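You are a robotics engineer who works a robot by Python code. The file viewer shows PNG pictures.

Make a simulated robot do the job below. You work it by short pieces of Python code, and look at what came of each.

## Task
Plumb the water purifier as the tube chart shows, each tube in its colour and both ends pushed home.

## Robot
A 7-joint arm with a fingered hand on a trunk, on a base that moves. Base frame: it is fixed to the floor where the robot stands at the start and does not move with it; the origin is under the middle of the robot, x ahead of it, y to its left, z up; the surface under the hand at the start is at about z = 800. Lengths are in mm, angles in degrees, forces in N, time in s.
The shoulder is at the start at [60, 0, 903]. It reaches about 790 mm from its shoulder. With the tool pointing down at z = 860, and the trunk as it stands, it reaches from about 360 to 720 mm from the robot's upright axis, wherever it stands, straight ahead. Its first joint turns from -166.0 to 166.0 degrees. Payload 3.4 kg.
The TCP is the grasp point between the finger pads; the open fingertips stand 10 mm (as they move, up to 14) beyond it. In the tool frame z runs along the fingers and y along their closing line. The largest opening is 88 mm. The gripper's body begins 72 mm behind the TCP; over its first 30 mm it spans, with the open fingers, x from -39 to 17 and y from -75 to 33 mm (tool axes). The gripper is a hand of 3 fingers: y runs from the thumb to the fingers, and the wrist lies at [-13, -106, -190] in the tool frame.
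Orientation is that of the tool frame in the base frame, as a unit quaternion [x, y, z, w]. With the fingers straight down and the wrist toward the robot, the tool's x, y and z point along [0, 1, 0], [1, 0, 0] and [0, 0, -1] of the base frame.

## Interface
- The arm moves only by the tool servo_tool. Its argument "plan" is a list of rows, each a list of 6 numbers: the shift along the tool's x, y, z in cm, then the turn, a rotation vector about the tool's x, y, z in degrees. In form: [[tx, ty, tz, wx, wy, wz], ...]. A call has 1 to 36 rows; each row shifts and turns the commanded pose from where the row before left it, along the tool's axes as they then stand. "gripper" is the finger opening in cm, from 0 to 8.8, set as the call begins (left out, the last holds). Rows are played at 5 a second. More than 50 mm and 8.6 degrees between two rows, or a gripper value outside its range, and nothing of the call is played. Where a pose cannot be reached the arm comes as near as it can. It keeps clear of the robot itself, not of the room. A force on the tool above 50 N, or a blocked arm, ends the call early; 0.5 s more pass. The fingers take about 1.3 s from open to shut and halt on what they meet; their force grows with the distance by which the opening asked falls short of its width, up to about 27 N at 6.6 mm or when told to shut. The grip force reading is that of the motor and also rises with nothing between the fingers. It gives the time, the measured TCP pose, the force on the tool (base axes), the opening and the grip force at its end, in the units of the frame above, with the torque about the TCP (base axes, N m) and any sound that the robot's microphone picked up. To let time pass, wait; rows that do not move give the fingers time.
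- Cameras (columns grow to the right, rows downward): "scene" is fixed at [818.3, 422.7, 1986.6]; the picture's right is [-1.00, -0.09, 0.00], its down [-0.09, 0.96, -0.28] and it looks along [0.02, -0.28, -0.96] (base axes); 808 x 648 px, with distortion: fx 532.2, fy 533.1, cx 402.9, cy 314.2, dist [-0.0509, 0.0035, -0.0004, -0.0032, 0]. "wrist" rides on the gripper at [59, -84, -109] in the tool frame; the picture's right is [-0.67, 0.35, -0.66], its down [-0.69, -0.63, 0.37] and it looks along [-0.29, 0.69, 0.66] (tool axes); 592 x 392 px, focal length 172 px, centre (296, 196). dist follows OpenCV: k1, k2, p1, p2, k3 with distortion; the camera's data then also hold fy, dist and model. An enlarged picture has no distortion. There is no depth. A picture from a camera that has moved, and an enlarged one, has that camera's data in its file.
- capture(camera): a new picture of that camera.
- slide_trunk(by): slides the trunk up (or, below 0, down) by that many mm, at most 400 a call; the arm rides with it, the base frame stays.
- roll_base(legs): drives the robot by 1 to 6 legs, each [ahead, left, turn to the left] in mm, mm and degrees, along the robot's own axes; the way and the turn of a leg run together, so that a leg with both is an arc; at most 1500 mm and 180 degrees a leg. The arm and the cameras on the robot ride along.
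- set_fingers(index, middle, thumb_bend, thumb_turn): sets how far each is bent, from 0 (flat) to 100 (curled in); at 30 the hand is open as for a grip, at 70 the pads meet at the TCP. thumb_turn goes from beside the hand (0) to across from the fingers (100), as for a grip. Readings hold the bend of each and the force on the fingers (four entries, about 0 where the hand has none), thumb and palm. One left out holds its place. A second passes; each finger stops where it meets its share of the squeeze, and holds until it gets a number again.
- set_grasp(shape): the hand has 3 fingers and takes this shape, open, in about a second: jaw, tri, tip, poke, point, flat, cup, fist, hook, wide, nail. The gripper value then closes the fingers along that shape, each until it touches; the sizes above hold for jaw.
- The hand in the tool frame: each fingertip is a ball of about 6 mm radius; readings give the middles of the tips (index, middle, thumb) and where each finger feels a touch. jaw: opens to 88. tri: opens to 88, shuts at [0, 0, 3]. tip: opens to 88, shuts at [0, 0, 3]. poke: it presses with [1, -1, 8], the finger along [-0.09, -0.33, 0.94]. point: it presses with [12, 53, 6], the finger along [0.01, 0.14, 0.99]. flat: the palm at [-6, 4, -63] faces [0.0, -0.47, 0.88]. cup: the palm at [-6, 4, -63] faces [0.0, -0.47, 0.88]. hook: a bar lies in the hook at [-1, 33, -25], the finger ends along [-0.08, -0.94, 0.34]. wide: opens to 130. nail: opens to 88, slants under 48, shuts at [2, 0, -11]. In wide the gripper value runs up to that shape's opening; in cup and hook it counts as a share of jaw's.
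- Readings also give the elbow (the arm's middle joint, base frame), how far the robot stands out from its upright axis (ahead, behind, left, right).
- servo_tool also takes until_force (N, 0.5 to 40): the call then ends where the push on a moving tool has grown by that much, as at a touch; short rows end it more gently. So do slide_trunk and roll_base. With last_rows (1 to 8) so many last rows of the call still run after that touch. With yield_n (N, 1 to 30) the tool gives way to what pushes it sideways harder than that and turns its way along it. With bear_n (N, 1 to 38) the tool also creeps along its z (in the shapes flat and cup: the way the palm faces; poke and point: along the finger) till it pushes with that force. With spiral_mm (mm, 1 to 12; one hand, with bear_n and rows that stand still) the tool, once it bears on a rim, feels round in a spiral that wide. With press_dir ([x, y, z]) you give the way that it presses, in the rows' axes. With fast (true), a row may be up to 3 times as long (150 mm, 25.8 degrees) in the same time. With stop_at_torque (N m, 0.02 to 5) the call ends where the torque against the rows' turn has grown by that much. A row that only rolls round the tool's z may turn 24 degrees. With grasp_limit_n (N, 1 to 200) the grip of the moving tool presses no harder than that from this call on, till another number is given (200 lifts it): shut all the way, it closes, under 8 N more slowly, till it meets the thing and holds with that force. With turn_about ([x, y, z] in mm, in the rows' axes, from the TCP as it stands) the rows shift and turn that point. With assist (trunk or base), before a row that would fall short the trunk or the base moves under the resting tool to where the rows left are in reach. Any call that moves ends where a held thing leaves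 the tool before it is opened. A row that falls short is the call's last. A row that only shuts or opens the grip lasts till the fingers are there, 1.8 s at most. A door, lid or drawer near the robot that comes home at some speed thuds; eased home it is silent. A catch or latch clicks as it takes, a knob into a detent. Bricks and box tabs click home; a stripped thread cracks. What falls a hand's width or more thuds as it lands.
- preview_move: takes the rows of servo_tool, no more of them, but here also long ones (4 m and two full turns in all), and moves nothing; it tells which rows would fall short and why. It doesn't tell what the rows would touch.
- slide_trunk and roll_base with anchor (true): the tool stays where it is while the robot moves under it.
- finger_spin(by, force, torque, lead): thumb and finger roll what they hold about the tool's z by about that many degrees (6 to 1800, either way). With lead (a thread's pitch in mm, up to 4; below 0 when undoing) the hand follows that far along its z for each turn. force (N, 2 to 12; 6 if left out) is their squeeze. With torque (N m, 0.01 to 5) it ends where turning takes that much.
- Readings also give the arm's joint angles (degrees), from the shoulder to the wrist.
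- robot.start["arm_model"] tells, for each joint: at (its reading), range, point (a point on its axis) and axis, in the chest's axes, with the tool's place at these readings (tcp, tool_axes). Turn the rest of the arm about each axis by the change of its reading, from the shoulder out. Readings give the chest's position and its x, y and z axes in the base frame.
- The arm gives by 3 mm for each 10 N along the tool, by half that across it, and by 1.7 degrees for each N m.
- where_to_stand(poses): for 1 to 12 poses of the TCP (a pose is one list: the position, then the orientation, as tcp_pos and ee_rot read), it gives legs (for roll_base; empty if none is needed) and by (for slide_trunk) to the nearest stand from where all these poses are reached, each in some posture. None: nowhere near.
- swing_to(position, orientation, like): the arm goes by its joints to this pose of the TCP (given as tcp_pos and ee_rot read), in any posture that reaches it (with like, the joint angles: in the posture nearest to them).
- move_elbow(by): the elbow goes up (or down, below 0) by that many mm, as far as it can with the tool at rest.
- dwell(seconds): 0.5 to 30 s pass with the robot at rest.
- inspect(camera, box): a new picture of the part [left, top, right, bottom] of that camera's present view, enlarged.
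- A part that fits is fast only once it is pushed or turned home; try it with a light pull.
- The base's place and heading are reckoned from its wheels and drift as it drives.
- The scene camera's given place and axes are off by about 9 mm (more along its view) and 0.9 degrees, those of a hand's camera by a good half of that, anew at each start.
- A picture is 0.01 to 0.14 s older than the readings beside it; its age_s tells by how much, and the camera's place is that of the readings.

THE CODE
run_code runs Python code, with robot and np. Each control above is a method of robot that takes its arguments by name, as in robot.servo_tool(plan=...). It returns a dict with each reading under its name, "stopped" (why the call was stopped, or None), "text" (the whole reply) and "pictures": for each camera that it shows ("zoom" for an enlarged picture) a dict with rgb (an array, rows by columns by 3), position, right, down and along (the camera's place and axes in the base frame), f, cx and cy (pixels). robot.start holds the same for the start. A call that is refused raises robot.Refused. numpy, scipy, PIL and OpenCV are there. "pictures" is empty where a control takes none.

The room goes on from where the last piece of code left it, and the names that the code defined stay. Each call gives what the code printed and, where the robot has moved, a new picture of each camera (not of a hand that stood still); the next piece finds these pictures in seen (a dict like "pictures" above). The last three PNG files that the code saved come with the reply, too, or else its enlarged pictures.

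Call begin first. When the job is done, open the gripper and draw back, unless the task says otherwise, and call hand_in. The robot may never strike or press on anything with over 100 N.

Request:
begin()

```text
The code runs in /workdir/runs/start0.
time: 0.0
tcp_pos: [461.7, 51.7, 1191.2]
ee_rot: [0.707, 0.707, 0.0, 0.0]
force: [-0.9, -0.1, 0.4]
wrist_torque: [-0.01, 0.03, 0.0]
gripper_width: 87.6
finger_force: 0.1
shape: jaw
bend: [30.0, 30.0, 30.0, 97.0]
finger forces: [0.0, 0.0, 0.1, 0.0, 0.0, 0.1]
fingertips: [[4.9, 49.7, 1.7], [-9.0, 49.5, 3.2], [0.6, -49.7, 1.0]]
joint angles: [-8.4, 12.6, -1.5, 35.8, -3.9, 94.9, 5.4]
elbow: [147.8, 10.9, 1149.8]
trunk travel left (down, up): [-376.0, 214.0]
robot x, y, heading: [4.4, 2.3, -0.0]
stands out: [526.0, 245.0, 237.0, 236.0]
chest position: [-0.2, 0.8, 902.7]
chest axes: [[1.0, 0.0, 0.0004], [0.0, 1.0, -0.0006], [-0.0004, 0.0006, 1.0]]
at 0 s; pictures: scene, wrist
```

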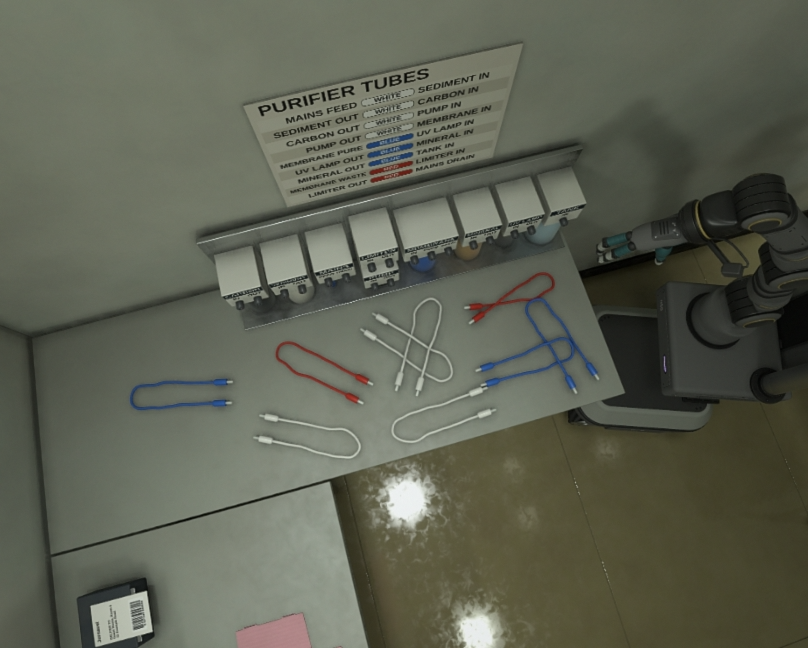

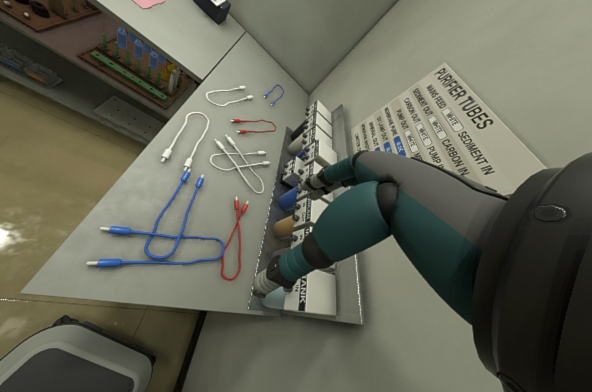

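```python
import numpy as np, cv2, time
from PIL import Image
print(robot.start.keys())
for k,v in robot.start.items():
    if k not in ('pictures','text'): print(k,v)
for c,p in robot.start['pictures'].items():
    print(c,{k:v for k,v in p.items() if k!='rgb'})
r=robot.inspect(camera='scene',box=[235,30,535,220])
r=robot.inspect(camera='scene',box=[195,200,405,340])
r=robot.inspect(camera='scene',box=[385,140,595,290])
print(r['text'])
print({k:v for k,v in r['pictures']['zoom'].items() if k!='rgb'}, r['pictures']['zoom']['rgb'].shape)
```

```text
dict_keys(['stopped', 'text', 'time', 'tcp_pos', 'ee_rot', 'force', 'wrist_torque', 'gripper_width', 'finger_force', 'shape', 'bend', 'finger forces', 'fingertips', 'joint angles', 'elbow', 'trunk travel left (down, up)', 'robot x, y, heading', 'stands out', 'chest position', 'chest axes', 'pictures', 'arm_model'])
stopped None
time 0.0
tcp_pos [461.7, 51.7, 1191.2]
ee_rot [0.707, 0.707, 0.0, 0.0]
force [-0.9, -0.1, 0.4]
wrist_torque [-0.01, 0.03, 0.0]
gripper_width 87.6
finger_force 0.1
shape jaw
bend [30.0, 30.0, 30.0, 97.0]
finger forces [0.0, 0.0, 0.1, 0.0, 0.0, 0.1]
fingertips [[4.9, 49.7, 1.7], [-9.0, 49.5, 3.2], [0.6, -49.7, 1.0]]
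joint angles [-8.4, 12.6, -1.5, 35.8, -3.9, 94.9, 5.4]
elbow [147.8, 10.9, 1149.8]
trunk travel left (down, up) [-376.0, 214.0]
robot x, y, heading [4.4, 2.3, -0.0]
stands out [526.0, 245.0, 237.0, 236.0]
chest position [-0.2, 0.8, 902.7]
chest axes [[1.0, 0.0, 0.0004], [0.0, 1.0, -0.0006], [-0.0004, 0.0006, 1.0]]
arm_model {'at': [-8.39, 12.56, -1.54, 35.79, -3.88, 94.86, 5.38], 'range': [[-164.0, 164.0], [-84.0, 118.0], [-147.0, 147.0], [2.0, 147.0], [-164.0, 164.0], [-115.0, 115.0], [-172.0, 172.0]], 'point': [[60.3, -0.5, -153.2], [60.3, -0.6, 0.3], [77.2, 1.9, 76.6], [149.6, 11.5, 247.0], [200.7, 18.2, 338.7], [357.3, 37.8, 479.0], [399.4, 37.8, 423.1]], 'axis': [[-0.0004, 0.0006, -1.0], [-0.1459, 0.9893, 0.0007], [0.2154, 0.0311, 0.976], [-0.1199, 0.9928, -0.0052], [0.7415, 0.093, 0.6644], [-0.0749, 0.9956, -0.0558], [0.6015, 0.0005, -0.7988]], 'slides': [False, False, False, False, False, False, False], 'tcp': [463.2, 50.6, 289.2], 'tool_axes': [[0.0, 1.0, 0.0006], [1.0, 0.0, -0.0004], [-0.0004, 0.0006, -1.0]]}
scene {'position': array([ 818.3,  422.7, 1986.6]), 'right': array([-0.9961, -0.0886,  0.    ]), 'down': array([-0.0851,  0.9568, -0.2781]), 'along': array([ 0.0246, -0.277 , -0.9606]), 'f': 532.2, 'cx': 402.9, 'cy': 314.2, 'fy': 533.1, 'dist': array([-0.0509,  0.0035, -0.0004, -0.0032,  0.    ]), 'model': 'radial', 'age_s': 0.092}
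wrist {'position': array([ 379.6,  111.4, 1301.8]), 'right': array([ 0.3476, -0.67  ,  0.656 ]), 'down': array([-0.6299, -0.6851, -0.3658]), 'along': array([ 0.6945, -0.2861, -0.6602]), 'f': 171.5, 'cx': 296.0, 'cy': 196.0, 'age_s': 0.102}
3.79 times; it has an f, cx and cy of its own
{'position': array([ 818.3,  422.7, 1986.6]), 'right': array([-0.9961, -0.0886,  0.    ]), 'down': array([-0.0851,  0.9568, -0.2781]), 'along': array([ 0.0246, -0.277 , -0.9606]), 'f': 2016.9, 'cx': 67.8, 'cy': 703.8, 'age_s': 0.092} (648, 808, 3)
at 0 s; pictures: 002_zoom.png, 003_zoom.png, 004_zoom.png
```

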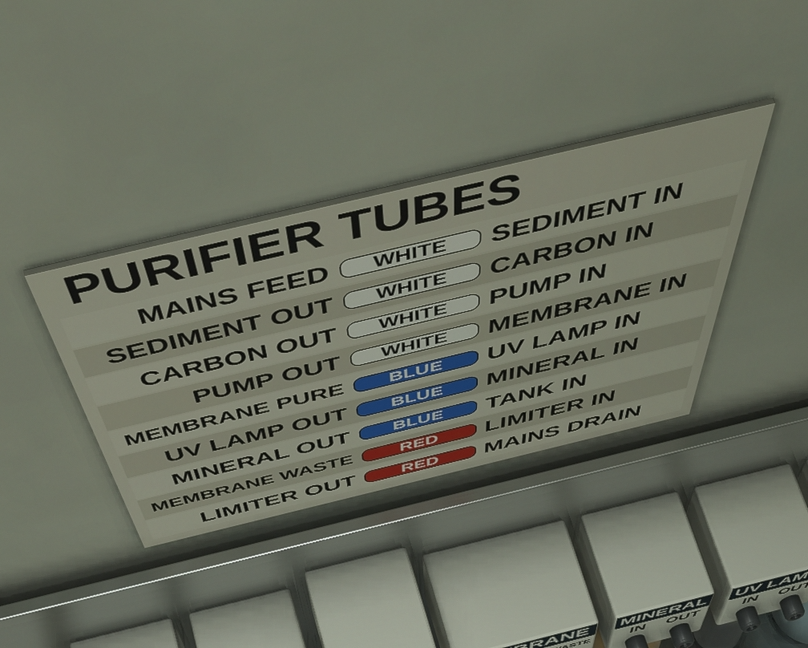

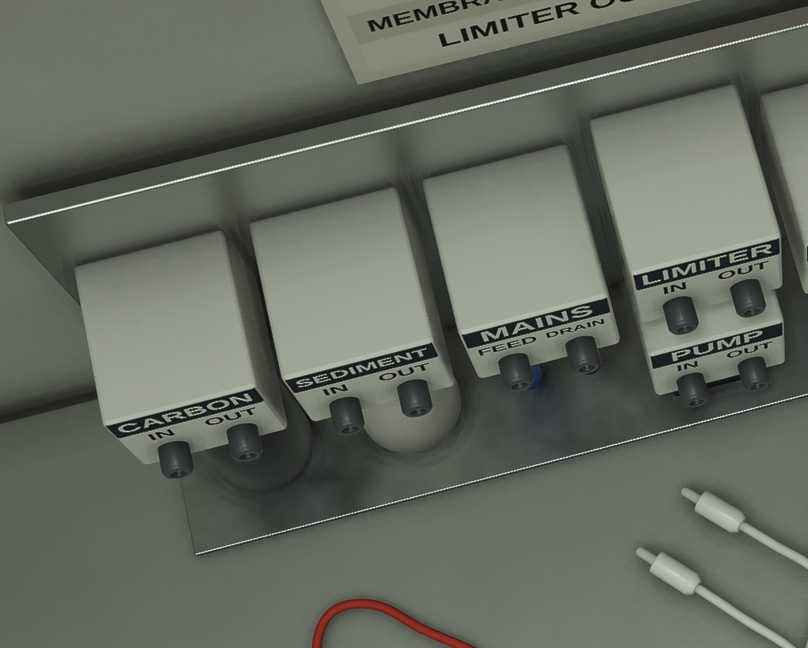

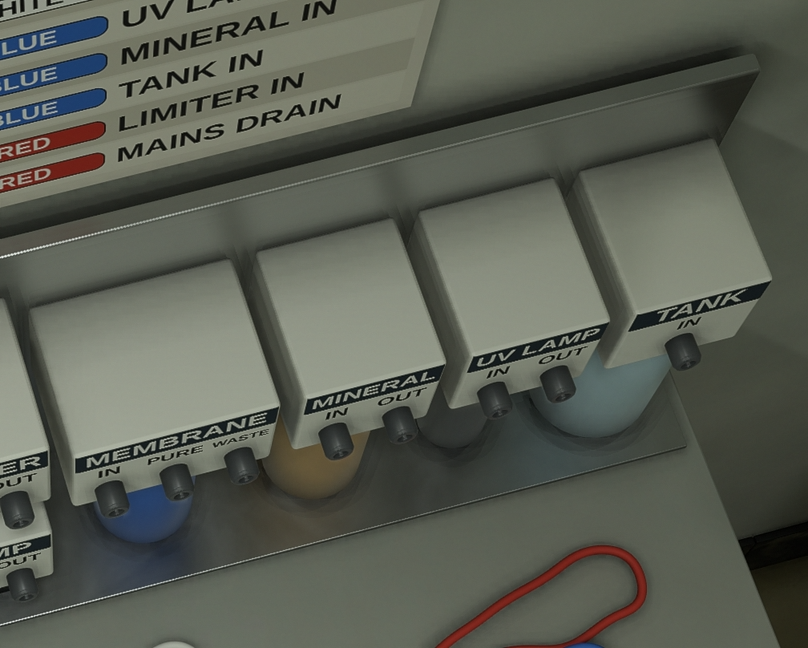

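```python
S0=robot.start['pictures']['scene']; W0=robot.start['pictures']['wrist']
def ray(p,u,v):
    fy=p.get('fy',p['f'])
    if p.get('dist') is not None:
        K=np.array([[p['f'],0,p['cx']],[0,fy,p['cy']],[0,0,1]])
        x,y=cv2.undistortPoints(np.array([[[u,v]]],float),K,np.array(p['dist'],float))[0,0]
    else: x,y=(u-p['cx'])/p['f'],(v-p['cy'])/fy
    d=x*np.array(p['right'])+y*np.array(p['down'])+np.array(p['along'])
    return np.array(p['position'],float),d/np.linalg.norm(d)
def onz(p,u,v,z):
    o,d=ray(p,u,v); return o+d*(z-o[2])/d[2]
def tri(rays):
    A=np.zeros((3,3));b=np.zeros(3)
    for o,d in rays:
        M=np.eye(3)-np.outer(d,d);A+=M;b+=M@o
    X=np.linalg.solve(A,b)
    return X,[float(np.linalg.norm(np.cross(X-o,d))) for o,d in rays]
np.set_printoptions(precision=2,suppress=True,linewidth=160)
print('corner',tri([ray(S0,624,393),ray(W0,21,293)]))
print('blue plug',tri([ray(S0,597,378),ray(W0,88,264)]))
print('blue plug',tri([ray(S0,576,392),ray(W0,100,228)]))
print('far blue',tri([ray(S0,131,395),ray(W0,279,85)]))
for n,uv in dict(corner=(624,393),c2=(331,482),c3=(51,555),c4=(33,338),pl1=(246,330),pl2=(563,247),c5=(368,647)).items(): print(n,onz(S0,*uv,800))
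robot.inspect(camera='scene',box=[440,250,640,410])
robot.inspect(camera='scene',box=[330,280,530,450])
robot.inspect(camera='scene',box=[120,300,390,480])
```

```text
corner (array([322.73, 218.51, 777.27]), [3.795798892107778, 3.7957988921078183])
blue plug (array([389.43, 190.94, 786.25]), [3.4494074789351314, 3.449407478935165])
blue plug (array([442.6 , 228.88, 799.15]), [2.8403903135112105, 2.840390313511178])
far blue (array([1425.56,  327.62,  824.41]), [2.9914653743266215, 2.9914653743266904])
corner [335.25 220.25 800.  ]
c2 [968.33 465.52 800.  ]
c3 [1537.86  671.38  800.  ]
c4 [1703.    214.84  800.  ]
pl1 [1205.57  150.36  800.  ]
pl2 [ 476.15 -122.75  800.  ]
c5 [855.53 775.92 800.  ]
at 0 s; pictures: 005_zoom.png, 006_zoom.png, 007_zoom.png
```

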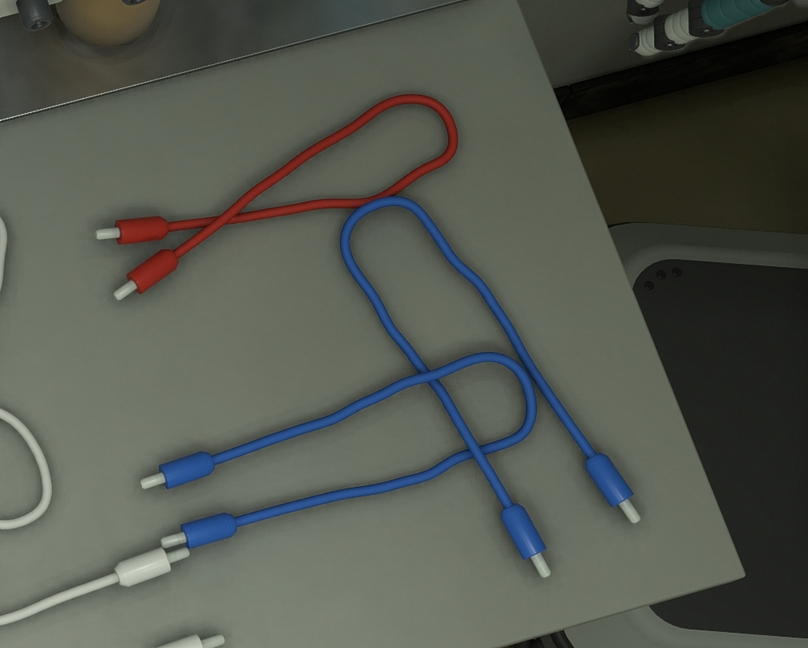

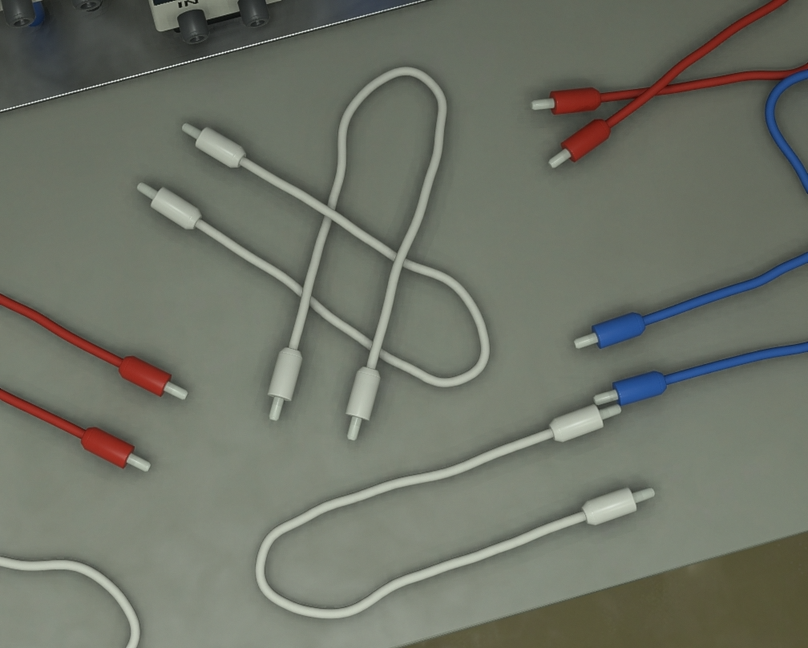

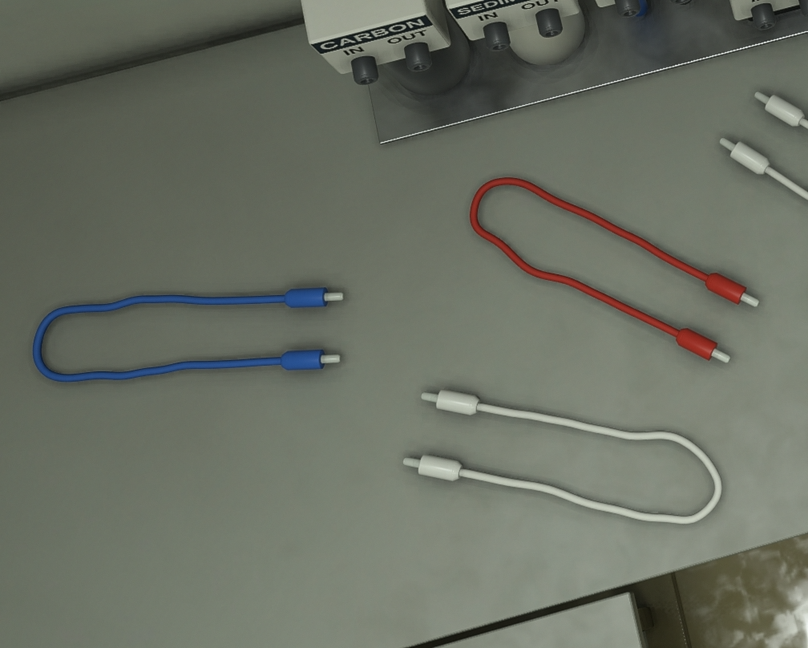

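```python
for n,uv in dict(br=(807,647),r=(807,450),b=(400,647),m=(600,500)).items(): print(n,onz(S0,*uv,0))
a=robot.inspect(camera='wrist',box=[250,120,400,330])
b=robot.inspect(camera='wrist',box=[0,0,260,200])
c=robot.inspect(camera='scene',box=[540,150,808,450])
print(a['text'],b['text'])
```

```text
br [-635.29  917.75    0.  ]
r [-694.01  243.55    0.  ]
b [ 773.89 1004.76    0.  ]
m [103.   476.34   0.  ]
1.87 times; it has an f, cx and cy of its own 1.96 times; it has an f, cx and cy of its own
at 0 s; pictures: 008_zoom.png, 009_zoom.png, 010_zoom.png
```

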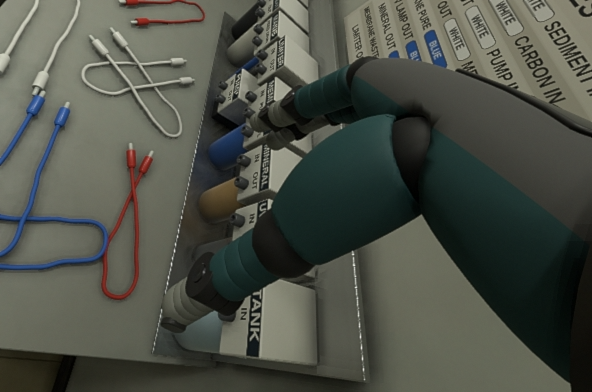

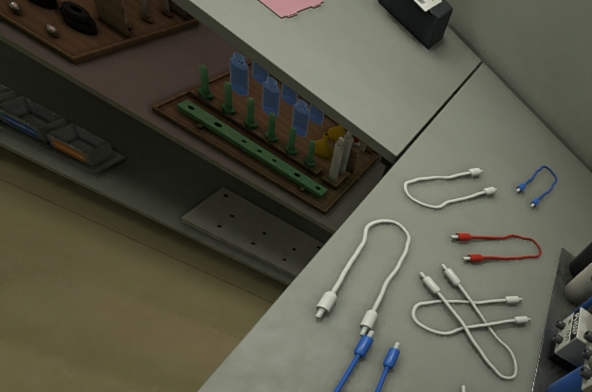

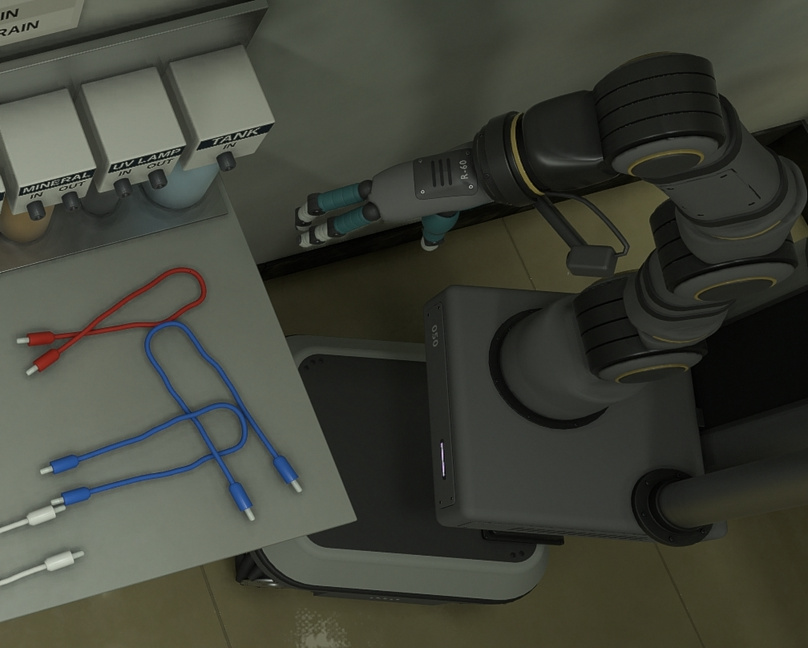

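```python
Z4=r['pictures']['zoom']; Za=a['pictures']['zoom']
print('mineral in',tri([ray(Z4,337,452),ray(Za,238,160)]))
print('mineral out',tri([ray(Z4,402,436),ray(Za,238,183)]))
print('uv in',tri([ray(Z4,497,411),ray(Za,235,218)]))
print('tank top front right',tri([ray(Z4,771,279),ray(Za,262,361)]))
print('tank top back right',tri([ray(Z4,714,139),ray(Za,319,363)]))
print('plate top right',tri([ray(Z4,759,67),ray(Za,365,381)]))
print('plate front right',tri([ray(Z4,686,447),ray(Za,152,355)]))
from scipy.spatial.transform import Rotation as Rot
AM=robot.start['arm_model']
q0=np.array(AM['at']);JP=np.array(AM['point']);JA=np.array(AM['axis']);JA/=np.linalg.norm(JA,axis=1)[:,None];JR=np.array(AM['range'])
def rod(a,t):
    K=np.array([[0,-a[2],a[1]],[a[2],0,-a[0]],[-a[1],a[0],0]]);return np.eye(3)+np.sin(t)*K+(1-np.cos(t))*K@K
def fk(q):
    R=np.eye(3);t=np.zeros(3);P=[];A=[]
    for i in range(7):
        P.append(R@JP[i]+t);A.append(R@JA[i])
        Ri=rod(JA[i],np.radians(q[i]-q0[i]))
        t=t+R@(JP[i]-Ri@JP[i]);R=R@Ri
    return R@np.array(AM['tcp'])+t,R@np.array(AM['tool_axes']).T,np.array(P),np.array(A)
p,R,P,A=fk(np.zeros(7));print(p,R,P,A,sep='\n')
p,R,P,A=fk(q0);print((P-p)@R, A@R)
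```

```text
mineral in (array([708.74, -41.14, 952.65]), [7.23727561043989, 7.237275610439854])
mineral out (array([672.88, -55.75, 954.22]), [9.531514321553791, 9.531514321553962])
uv in (array([620.76, -74.27, 957.16]), [9.650089480963672, 9.650089480963745])
tank top front right (array([ 479.49, -144.69, 1005.37]), [12.630980889462467, 12.630980889462364])
tank top back right (array([ 512.37, -220.46, 1015.95]), [12.376570640772934, 12.376570640772922])
plate top right (array([ 504.47, -229.4 , 1070.07]), [12.293858311903676, 12.29385831190371])
plate front right (array([ 464.69, -142.61,  781.78]), [9.664116006110442, 9.664116006110373])
[ 90.11  11.64 786.64]
[[ 0.  -0.8  0.6]
 [ 1.  -0.  -0. ]
 [ 0.   0.6  0.8]]
[[  60.3    -0.5  -153.2 ]
 [  60.3    -0.59    0.3 ]
 [  60.39   -0.58   78.49]
 [  94.64   -0.73  260.69]
 [  60.38   -0.74  360.14]
 [  60.47   -0.91  571.31]
 [  60.48   -0.99  641.29]]
[[-0.  0. -1.]
 [ 0.  1.  0.]
 [ 0. -0.  1.]
 [ 0.  1.  0.]
 [ 0. -0.  1.]
 [ 0.  1.  0.]
 [ 0. -0.  1.]]
[[ -51.37 -402.72  442.53]
 [ -51.37 -402.78  289.03]
 [ -48.83 -385.91  212.73]
 [ -39.13 -313.58   42.3 ]
 [ -32.37 -262.52  -49.41]
 [ -12.69 -105.98 -189.77]
 [ -12.72  -63.85 -133.88]] [[-0.    0.    1.  ]
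 [ 0.99 -0.15 -0.  ]
 [ 0.03  0.22 -0.98]
 [ 0.99 -0.12  0.01]
 [ 0.09  0.74 -0.66]
 [ 1.   -0.07  0.06]
 [ 0.    0.6   0.8 ]]
at 0 s; pictures: none, as the robot has not moved
```

```python
TH=np.radians(21.2)
RT=np.array([[np.cos(TH),-np.sin(TH),0],[np.sin(TH),np.cos(TH),0],[0,0,1]])
def brief(r):
    print('t',r.get('time'),'stopped',r.get('stopped'),'tcp',r.get('tcp_pos'),'F',r.get('force'),'T',r.get('wrist_torque'),'w',r.get('gripper_width'),'ff',r.get('finger_force'),'q',r.get('joint angles'))
r=robot.roll_base(legs=[[-195,505,0],[0,0,-68.8],[0,700,0]])
print(r['text'])
```

```text
time: 9.8
tcp_pos: [690.4, 331.3, 1190.8]
ee_rot: [0.985, 0.175, -0.001, 0.0]
force: [0.2, 0.5, 0.3]
wrist_torque: [0.02, 0.04, -0.01]
gripper_width: 87.7
finger_force: 0.0
shape: jaw
bend: [30.0, 30.0, 30.0, 97.0]
finger forces: [0.0, 0.0, 0.0, 0.0, 0.0, 0.0]
fingertips: [[4.9, 49.7, 1.7], [-9.0, 49.5, 3.2], [0.6, -49.7, 1.0]]
joint angles: [-8.4, 12.3, -1.5, 36.3, -3.9, 94.7, 5.4]
elbow: [545.4, 614.3, 1150.5]
trunk travel left (down, up): [-376.0, 214.0]
robot x, y, heading: [482.7, 746.9, -69.8]
stands out: [526.0, 271.0, 261.0, 279.0]
chest position: [484.8, 749.6, 901.6]
chest axes: [[0.3431, -0.9393, 0.0004], [0.9393, 0.3431, -0.0007], [0.0005, 0.0006, 1.0]]
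at 10 s; pictures: scene, wrist
```

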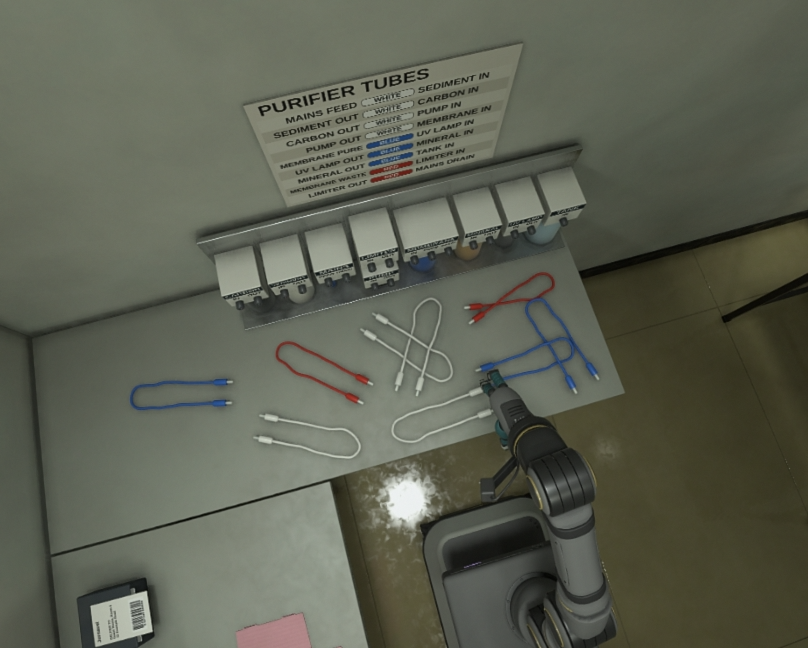

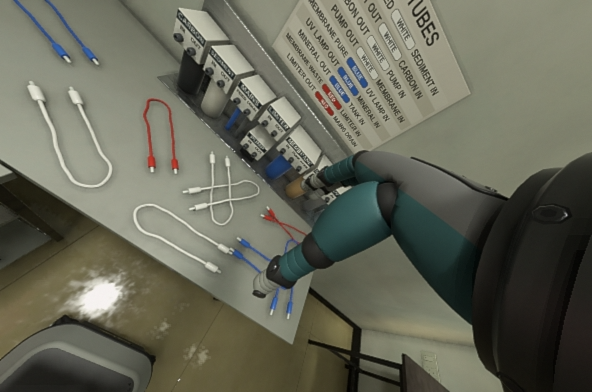

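```python
from scipy.spatial.transform import Slerp
ST={'last':r}
def pose(r=None):
    r=r or ST['last']
    return np.array(r['tcp_pos'],float),Rot.from_quat(r['ee_rot']).as_matrix()
def rows_between(p0,R0,p1,R1,step=40,ang=8,nmin=1):
    rv=Rot.from_matrix(R0.T@R1).as_rotvec()
    n=int(max(nmin,np.ceil(np.linalg.norm(p1-p0)/step),np.ceil(np.degrees(np.linalg.norm(rv))/ang)))
    rows=[];R=R0.copy();dR=Rot.from_rotvec(rv/n).as_matrix()
    for i in range(n):
        rows.append([float(x) for x in list(R.T@(p1-p0)/n/10)+list(np.degrees(rv/n))]);R=R@dR
    return rows
def servo(rows,**k):
    r=robot.servo_tool(plan=rows,**k);ST['last']=r;return r
def T2B(p):return RT@np.array(p,float)
def B2T(p):return RT.T@np.array(p,float)
p,R=pose();print(B2T(p),RT.T@R, B2T([482.7,746.9,0]))
p1=T2B([760,150,960])
r=servo(rows_between(p,R,p1,R));print(r['text']);print(p1)
```

```text
[ 763.48   59.21 1190.8 ] [[ 1.   -0.02 -0.  ]
 [-0.02 -1.    0.  ]
 [-0.   -0.   -1.  ]] [720.13 521.8    0.  ]
time: 12.7
tcp_pos: [651.4, 416.0, 964.0]
ee_rot: [0.985, 0.175, -0.001, 0.0]
force: [-0.2, -1.0, 0.7]
wrist_torque: [0.0, 0.0, -0.02]
gripper_width: 87.7
finger_force: 0.0
shape: jaw
bend: [30.0, 30.0, 30.0, 97.0]
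finger forces: [0.1, 0.0, 0.1, 0.0, 0.1, 0.0]
fingertips: [[4.9, 49.7, 1.7], [-9.0, 49.5, 3.2], [0.6, -49.7, 1.0]]
joint angles: [-8.3, -31.0, 0.2, 125.5, -6.7, 49.1, 11.2]
elbow: [454.8, 786.6, 1143.7]
joints allow a turn about the tool's z of: [120.0, -130.0]
trunk travel left (down, up): [-376.0, 214.0]
robot x, y, heading: [482.5, 746.9, -69.8]
stands out: [434.0, 271.0, 261.0, 279.0]
chest position: [484.4, 749.9, 901.6]
chest axes: [[0.3431, -0.9393, 0.0008], [0.9393, 0.3431, -0.0006], [0.0003, 0.0009, 1.0]]
[654.32 414.68 960.  ]
at 13 s; pictures: scene, wrist
```

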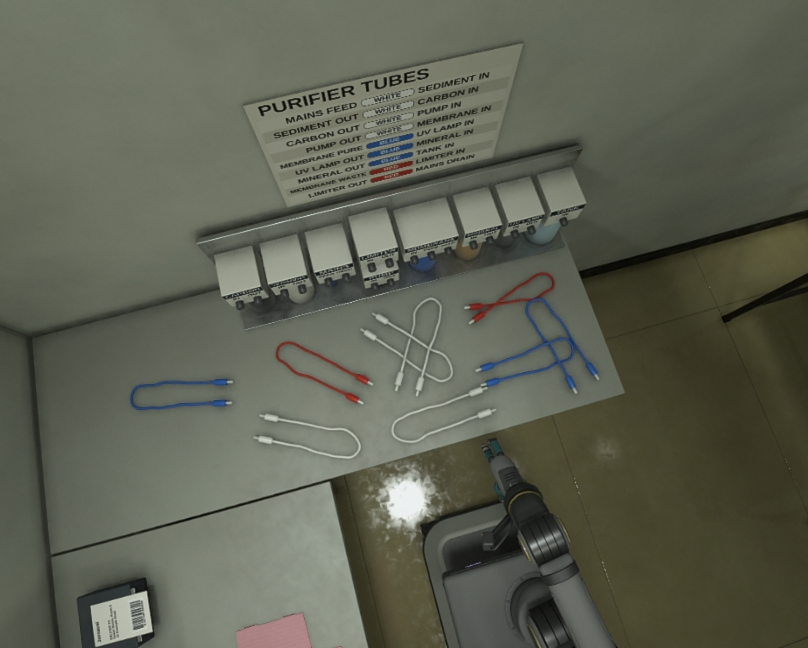

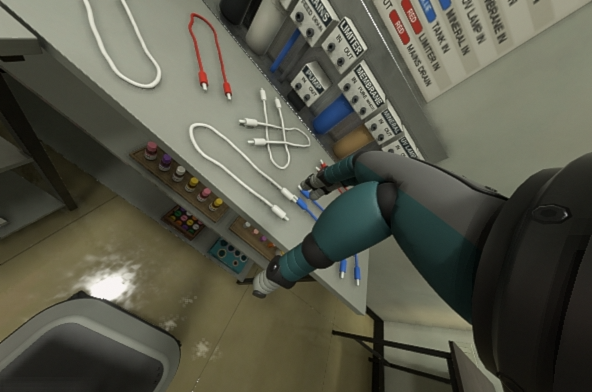

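```python
r=robot.dwell(seconds=0.5);brief(r);ST['last']=r
W=robot.capture(camera='wrist')['pictures']['wrist'];print({k:v for k,v in W.items() if k!='rgb'})
print('leg foot',B2T(onz(W,238,282,0)),'leg2',B2T(onz(W,76,207,0)))
print('base front',B2T(onz(W,82,297,250)),B2T(onz(W,175,340,250)))
z1=robot.inspect(camera='wrist',box=[0,20,330,330])
z2=robot.inspect(camera='scene',box=[320,420,620,648])
```

```text
t 13.2 stopped None tcp [651.7, 416.1, 963.8] F [0.7, 0.4, -0.3] T [-0.02, -0.02, 0.0] w 87.7 ff 0.1 q [-8.3, -31.0, 0.2, 125.6, -6.7, 49.0, 11.3]
{'position': array([ 679.7,  514.6, 1073. ]), 'right': array([-0.51, -0.56,  0.66]), 'down': array([-0.86,  0.35, -0.37]), 'along': array([-0.03, -0.75, -0.66]), 'f': 171.5, 'cx': 296.0, 'cy': 196.0, 'age_s': 0.103}
leg foot [407.69 -23.45   0.  ] leg2 [1188.35   78.55    0.  ]
base front [891.1  284.63 250.  ] [596.24 282.48 250.  ]
at 13 s; pictures: scene, wrist, 017_zoom.png, 018_zoom.png
```

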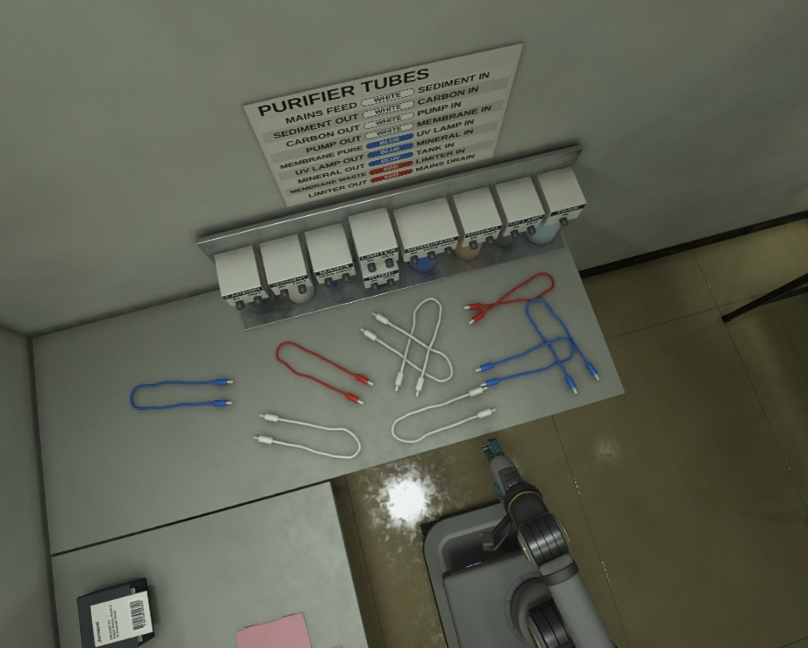

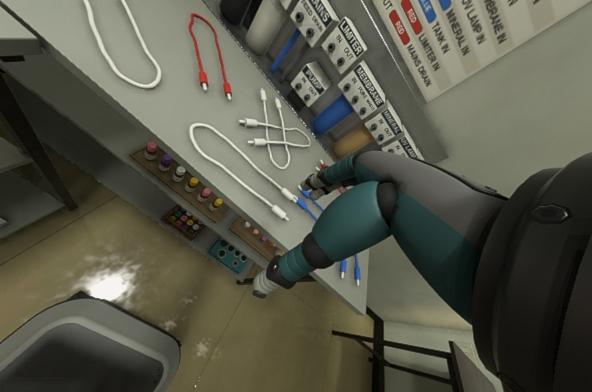

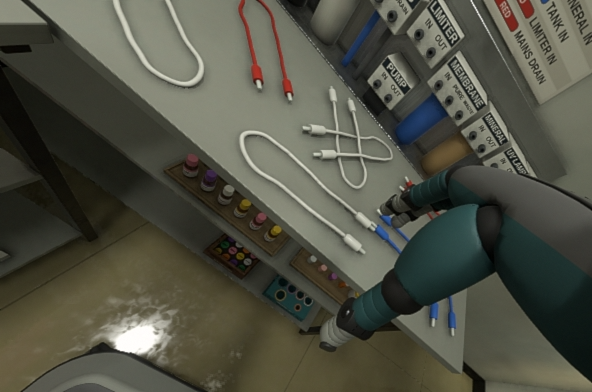

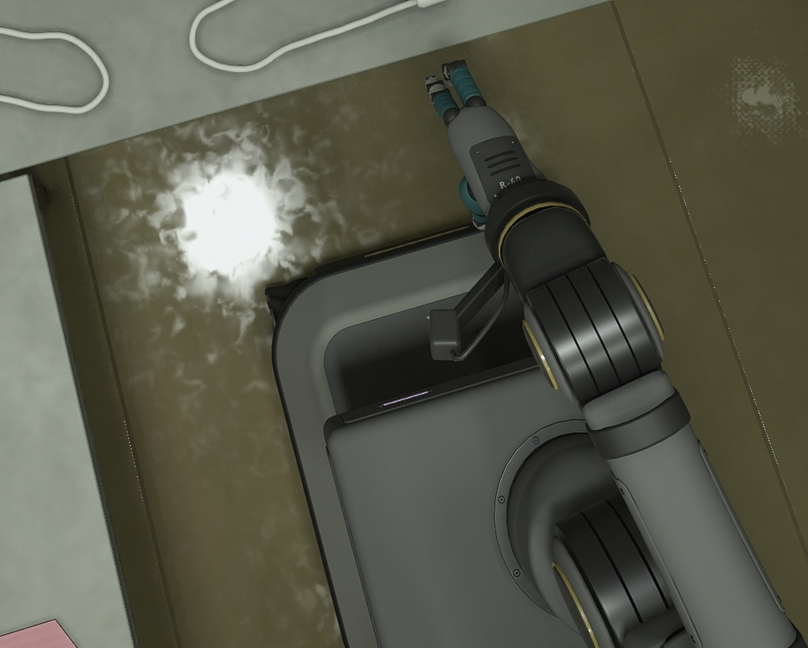

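```python
Z2=z2['pictures']['zoom'];Zc=c['pictures']['zoom']
for zz in (700,750,780):
    print(zz,'now chest corner',B2T(onz(Z2,327,430,zz)),'| start',onz(Zc,425,305,zz),onz(Zc,440,527,zz),'j1 ring',onz(Zc,555,365,zz),'mast',onz(Zc,672,505,zz))
for zz in (150,250,300):
    print(zz,'base',B2T(onz(Z2,300,470,zz)),B2T(onz(Z2,380,260,zz)))
print('edge',B2T(onz(Z2,100,180*0+150,785)),B2T(onz(Z2,500,30,785)),'side',B2T(onz(Z2,30,180,785)),B2T(onz(Z2,133,640,785)))
print('wrist: edge',B2T(onz(W,365,315,785)),B2T(onz(W,40,38,785)))
Z1=z1['pictures']['zoom']
for zz in (100,150,200): print('shelf',zz,B2T(onz(Z1,290,322,zz)),B2T(onz(Z1,130,215,zz)))
```

```text
700 now chest corner [894.04 350.31 700.  ] | start [201.21 -69.41 700.  ] [196.32 202.8  700.  ] j1 ring [ 48.17  -6.22 700.  ] mast [-74.47 153.05 700.  ]
750 now chest corner [894.89 340.51 750.  ] | start [225.2  -50.29 750.  ] [220.49 211.34 750.  ] j1 ring [ 78.1   10.45 750.  ] mast [-39.77 163.53 750.  ]
780 now chest corner [895.39 334.63 780.  ] | start [239.58 -38.81 780.  ] [234.99 216.47 780.  ] j1 ring [ 96.05  20.45 780.  ] mast [-18.96 169.82 780.  ]
150 base [928.64 490.59 150.  ] [764.4  293.29 150.  ]
250 base [927.94 469.22 250.  ] [772.65 282.67 250.  ]
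300 base [927.59 458.54 300.  ] [776.77 277.36 300.  ]
edge [1013.2    80.04  785.  ] [662.52  79.87 785.  ] side [1074.62   86.94  785.  ] [1079.77  430.95  785.  ]
wrist: edge [358.39  65.64 785.  ] [1113.84   60.67  785.  ]
shelf 100 [508.9  -5.5 100. ] [1160.24   -2.48  100.  ]
shelf 150 [524.88   6.8  150.  ] [1142.74    9.67  150.  ]
shelf 200 [540.86  19.11 200.  ] [1125.25   21.82  200.  ]
at 13 s; pictures: none, as the robot has not moved
```

```python
r=robot.slide_trunk(by=150);brief(r)
r=robot.roll_base(legs=[[0,0,1.0],[200,80,0]]);ST['last']=r;print(r['text'])
print(B2T(r['robot x, y, heading'][:2]+[0]),B2T(r['tcp_pos']))
```

```text
t 15.5 stopped None tcp [651.9, 416.5, 1112.0] F [0.7, 0.7, -0.2] T [0.02, 0.0, 0.0] w 87.7 ff 0.0 q [-8.8, -31.1, 0.0, 125.7, -7.0, 49.0, 11.5]
time: 17.8
tcp_pos: [806.7, 264.9, 1113.1]
ee_rot: [0.983, 0.185, -0.001, 0.001]
force: [-0.1, 0.6, 0.0]
wrist_torque: [0.0, 0.01, 0.02]
gripper_width: 87.7
finger_force: 0.0
shape: jaw
bend: [30.0, 30.0, 30.0, 97.0]
finger forces: [0.0, 0.0, 0.0, 0.0, 0.1, 0.0]
fingertips: [[4.9, 49.7, 1.7], [-9.0, 49.5, 3.2], [0.6, -49.7, 1.0]]
joint angles: [-8.8, -31.1, 0.0, 125.5, -7.0, 49.1, 11.5]
elbow: [599.9, 628.5, 1295.5]
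trunk travel left (down, up): [-525.0, 65.0]
robot x, y, heading: [628.7, 594.9, -68.5]
stands out: [434.0, 274.0, 265.0, 273.0]
chest position: [631.3, 594.0, 1052.2]
chest axes: [[0.3647, -0.9311, 0.0006], [0.9311, 0.3647, -0.0006], [0.0004, 0.0008, 1.0]]
[801.28 327.29   0.  ] [ 847.9   -44.75 1113.1 ]
at 18 s; pictures: scene, wrist
```

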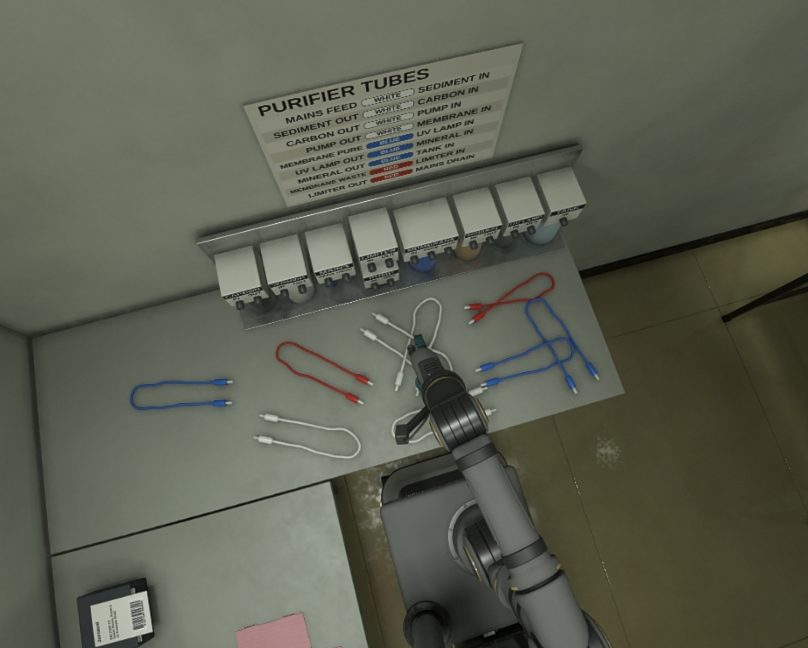

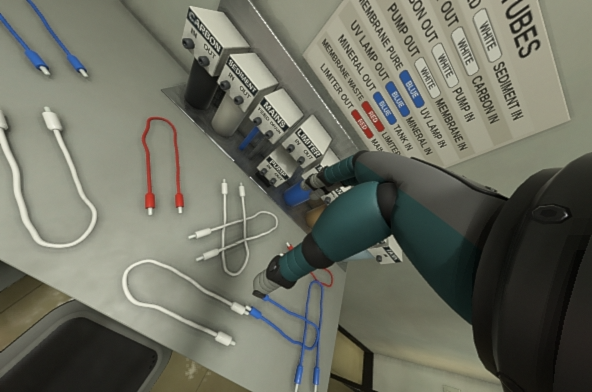

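```python
import pickle,os
ZU=np.array([0,0,1.])
def unit(v):v=np.array(v,float);return v/np.linalg.norm(v)
def poseT(r=None):
    p,R=pose(r);return RT.T@p,RT.T@R
def Rgrasp(a,opt='B',lean=0,roll=0):
    a=unit(a);up=unit(ZU-a*(a@ZU));al=np.radians(lean)
    z=-up*np.cos(al)+a*np.sin(al);x=a*np.cos(al)+up*np.sin(al)
    if opt=='A':x=-x
    R=np.column_stack([x,np.cross(z,x),z])
    return rod(a,np.radians(roll))@R
def Ryaw(deg,lean=0,opt='B',roll=0):
    return Rgrasp([np.cos(np.radians(deg)),np.sin(np.radians(deg)),0],opt,lean,roll)
def goto(p1,R1=None,step=40,ang=8,fix=0,tol=0.6,verbose=True,**k):
    p,R=poseT();p1=np.array(p1,float)
    if R1 is None:R1=R
    rows=rows_between(p,R,p1,R1,step,ang)
    while rows:
        r=servo(rows[:36],**k);rows=rows[36:]
        if r['stopped']:break
    for i in range(fix):
        if r['stopped']:break
        p,R=poseT()
        if np.linalg.norm(p-p1)<tol and np.degrees(Rot.from_matrix(R.T@R1).magnitude())<0.3:break
        r=servo(rows_between(p,R,p1,R1)+[[0]*6])
    p,R=poseT()
    if verbose or r['stopped']:print('goto',p,'err',p-p1,'%.2f deg'%np.degrees(Rot.from_matrix(R.T@R1).magnitude()),'stop',r['stopped'],'F',B2T(r['force']),'q',r['joint angles'])
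    return r
def mosaic(n=3):
    # whole wrist view, n times enlarged
    tiles=[]
    for j in range(n):
        for i in range(n):
            z=robot.inspect(camera='wrist',box=[i*592/n,j*392/n,(i+1)*592/n,(j+1)*392/n])['pictures']['zoom'];tiles.append(z)
    return tiles
r=goto([800,-150,960],Ryaw(0),fix=1)
t=time.time();tl=mosaic(4);print(time.time()-t)
for z in tl[:6]:print({k:v for k,v in z.items() if k!='rgb'},z['rgb'].shape)
r=robot.dwell(seconds=.5);print(r['text'])
```

```text
goto [ 800.65 -148.59  960.3 ] err [0.65 1.41 0.3 ] 0.12 deg stop None F [ 0.31  0.52 -0.5 ] q [-10.0, 1.6, -13.2, 125.9, 8.2, 15.7, -10.3]
10.333657026290894
{'position': array([ 825.5,  249.7, 1068.6]), 'right': array([-0.5 , -0.57,  0.66]), 'down': array([-0.87,  0.34, -0.37]), 'along': array([-0.01, -0.75, -0.66]), 'f': 686.0, 'cx': 1184.0, 'cy': 784.0, 'age_s': 0.096} (392, 592, 3)
{'position': array([ 825.5,  249.7, 1068.6]), 'right': array([-0.5 , -0.57,  0.66]), 'down': array([-0.87,  0.34, -0.37]), 'along': array([-0.01, -0.75, -0.66]), 'f': 686.0, 'cx': 592.0, 'cy': 784.0, 'age_s': 0.096} (392, 592, 3)
{'position': array([ 825.5,  249.7, 1068.6]), 'right': array([-0.5 , -0.57,  0.66]), 'down': array([-0.87,  0.34, -0.37]), 'along': array([-0.01, -0.75, -0.66]), 'f': 686.0, 'cx': 0.0, 'cy': 784.0, 'age_s': 0.096} (392, 592, 3)
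{'position': array([ 825.5,  249.7, 1068.6]), 'right': array([-0.5 , -0.57,  0.66]), 'down': array([-0.87,  0.34, -0.37]), 'along': array([-0.01, -0.75, -0.66]), 'f': 686.0, 'cx': -592.0, 'cy': 784.0, 'age_s': 0.096} (392, 592, 3)
{'position': array([ 825.5,  249.7, 1068.6]), 'right': array([-0.5 , -0.57,  0.66]), 'down': array([-0.87,  0.34, -0.37]), 'along': array([-0.01, -0.75, -0.66]), 'f': 686.0, 'cx': 1184.0, 'cy': 392.0, 'age_s': 0.096} (392, 592, 3)
{'position': array([ 825.5,  249.7, 1068.6]), 'right': array([-0.5 , -0.57,  0.66]), 'down': array([-0.87,  0.34, -0.37]), 'along': array([-0.01, -0.75, -0.66]), 'f': 686.0, 'cx': 592.0, 'cy': 392.0, 'age_s': 0.096} (392, 592, 3)
time: 20.6
tcp_pos: [800.4, 151.2, 960.3]
ee_rot: [0.983, 0.185, -0.001, 0.0]
force: [0.1, 0.2, 0.0]
mean force: [0.09, 0.11, -0.02]
wrist_torque: [-0.02, 0.0, -0.01]
gripper_width: 87.8
finger_force: 0.0
shape: jaw
bend: [30.0, 30.0, 30.0, 97.0]
finger forces: [0.0, 0.0, 0.0, 0.0, 0.0, 0.1]
fingertips: [[4.9, 49.7, 1.7], [-9.0, 49.5, 3.2], [0.6, -49.7, 1.0]]
joint angles: [-10.0, 1.5, -13.2, 125.9, 8.1, 15.7, -10.2]
elbow: [667.2, 498.9, 1313.5]
trunk travel left (down, up): [-525.0, 65.0]
robot x, y, heading: [628.6, 595.0, -68.5]
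stands out: [538.0, 275.0, 265.0, 273.0]
chest position: [631.2, 593.9, 1052.2]
chest axes: [[0.3648, -0.9311, 0.0004], [0.9311, 0.3648, -0.0005], [0.0003, 0.0006, 1.0]]
at 21 s; pictures: scene, wrist, 038_zoom.png, 039_zoom.png, 040_zoom.png
```

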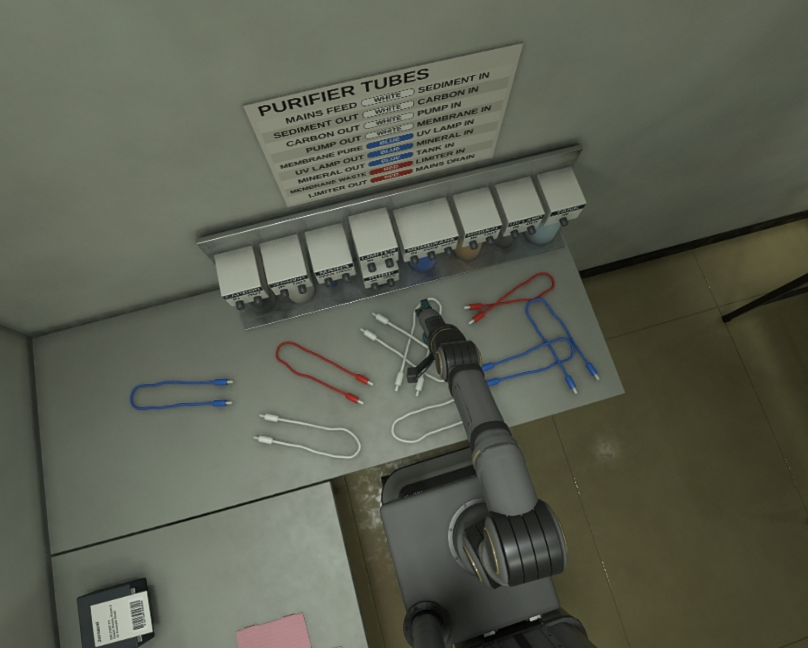

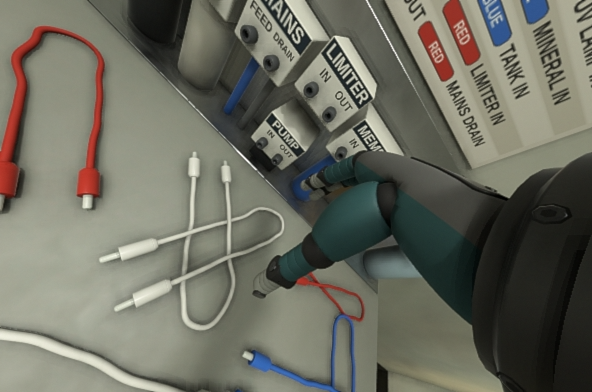

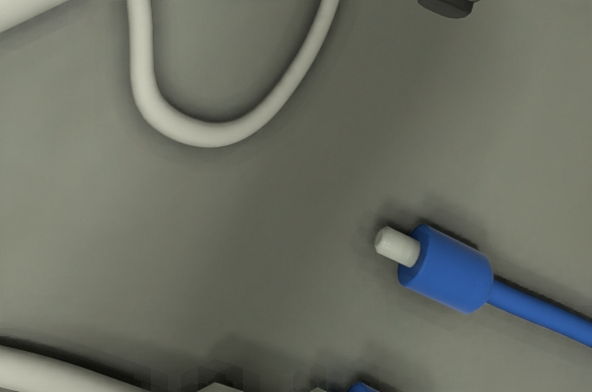

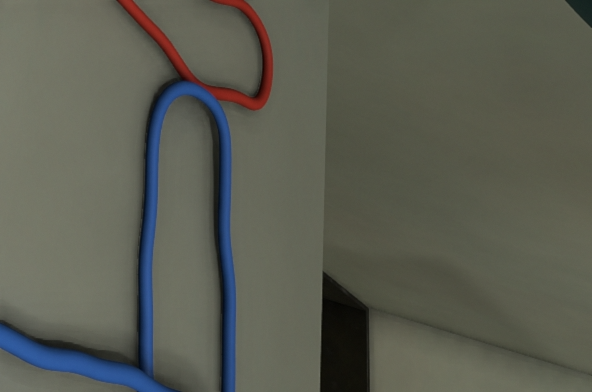

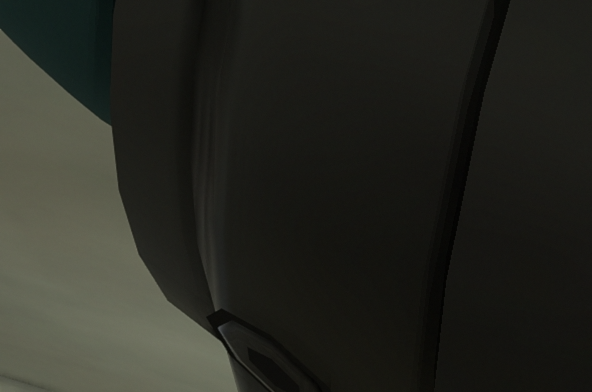

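```python
def toT(p):
    q=dict(p)
    for k in ('position','right','down','along'):q[k]=RT.T@np.array(p[k],float)
    M=np.column_stack([q['right'],q['down'],q['along']]);U,_,Vt=np.linalg.svd(M);M=U@Vt
    q['right'],q['down'],q['along']=M.T
    return q
def stitch(tl,n):
    p=dict(tl[0]);p['rgb']=np.vstack([np.hstack([tl[j*n+i]['rgb'] for i in range(n)]) for j in range(n)]);return toT(p)
def proj(p,X):
    X=np.asarray(X,float)-p['position'];z=X@p['along']
    x=(X@p['right'])/z;y=(X@p['down'])/z
    return np.stack([p['cx']+p['f']*x,p['cy']+p.get('fy',p['f'])*y],-1),z
def ortho(p,o,ex,ey,nx,ny,res):
    gx,gy=np.meshgrid((np.arange(nx)+.5)*res,(np.arange(ny)+.5)*res)
    X=np.array(o,float)+gx[...,None]*np.array(ex,float)+gy[...,None]*np.array(ey,float)
    uv,z=proj(p,X);uv[z<=1]=-10
    return cv2.remap(p['rgb'],(uv[...,0]-.5).astype('f4'),(uv[...,1]-.5).astype('f4'),cv2.INTER_LINEAR)
def save(n,im):Image.fromarray(im).save(n+'.png')
VIEWS=[dict(pic=stitch(tl,4),r={k:v for k,v in r.items() if k!='pictures'})]
save('front',ortho(VIEWS[0]['pic'],[1100,-325,1060],[-1,0,0],[0,0,-1],1200,800,0.33))
save('mos',VIEWS[0]['pic']['rgb'][0:800,800:1700])
```

```text
at 21 s; pictures: front.png, mos.png
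```

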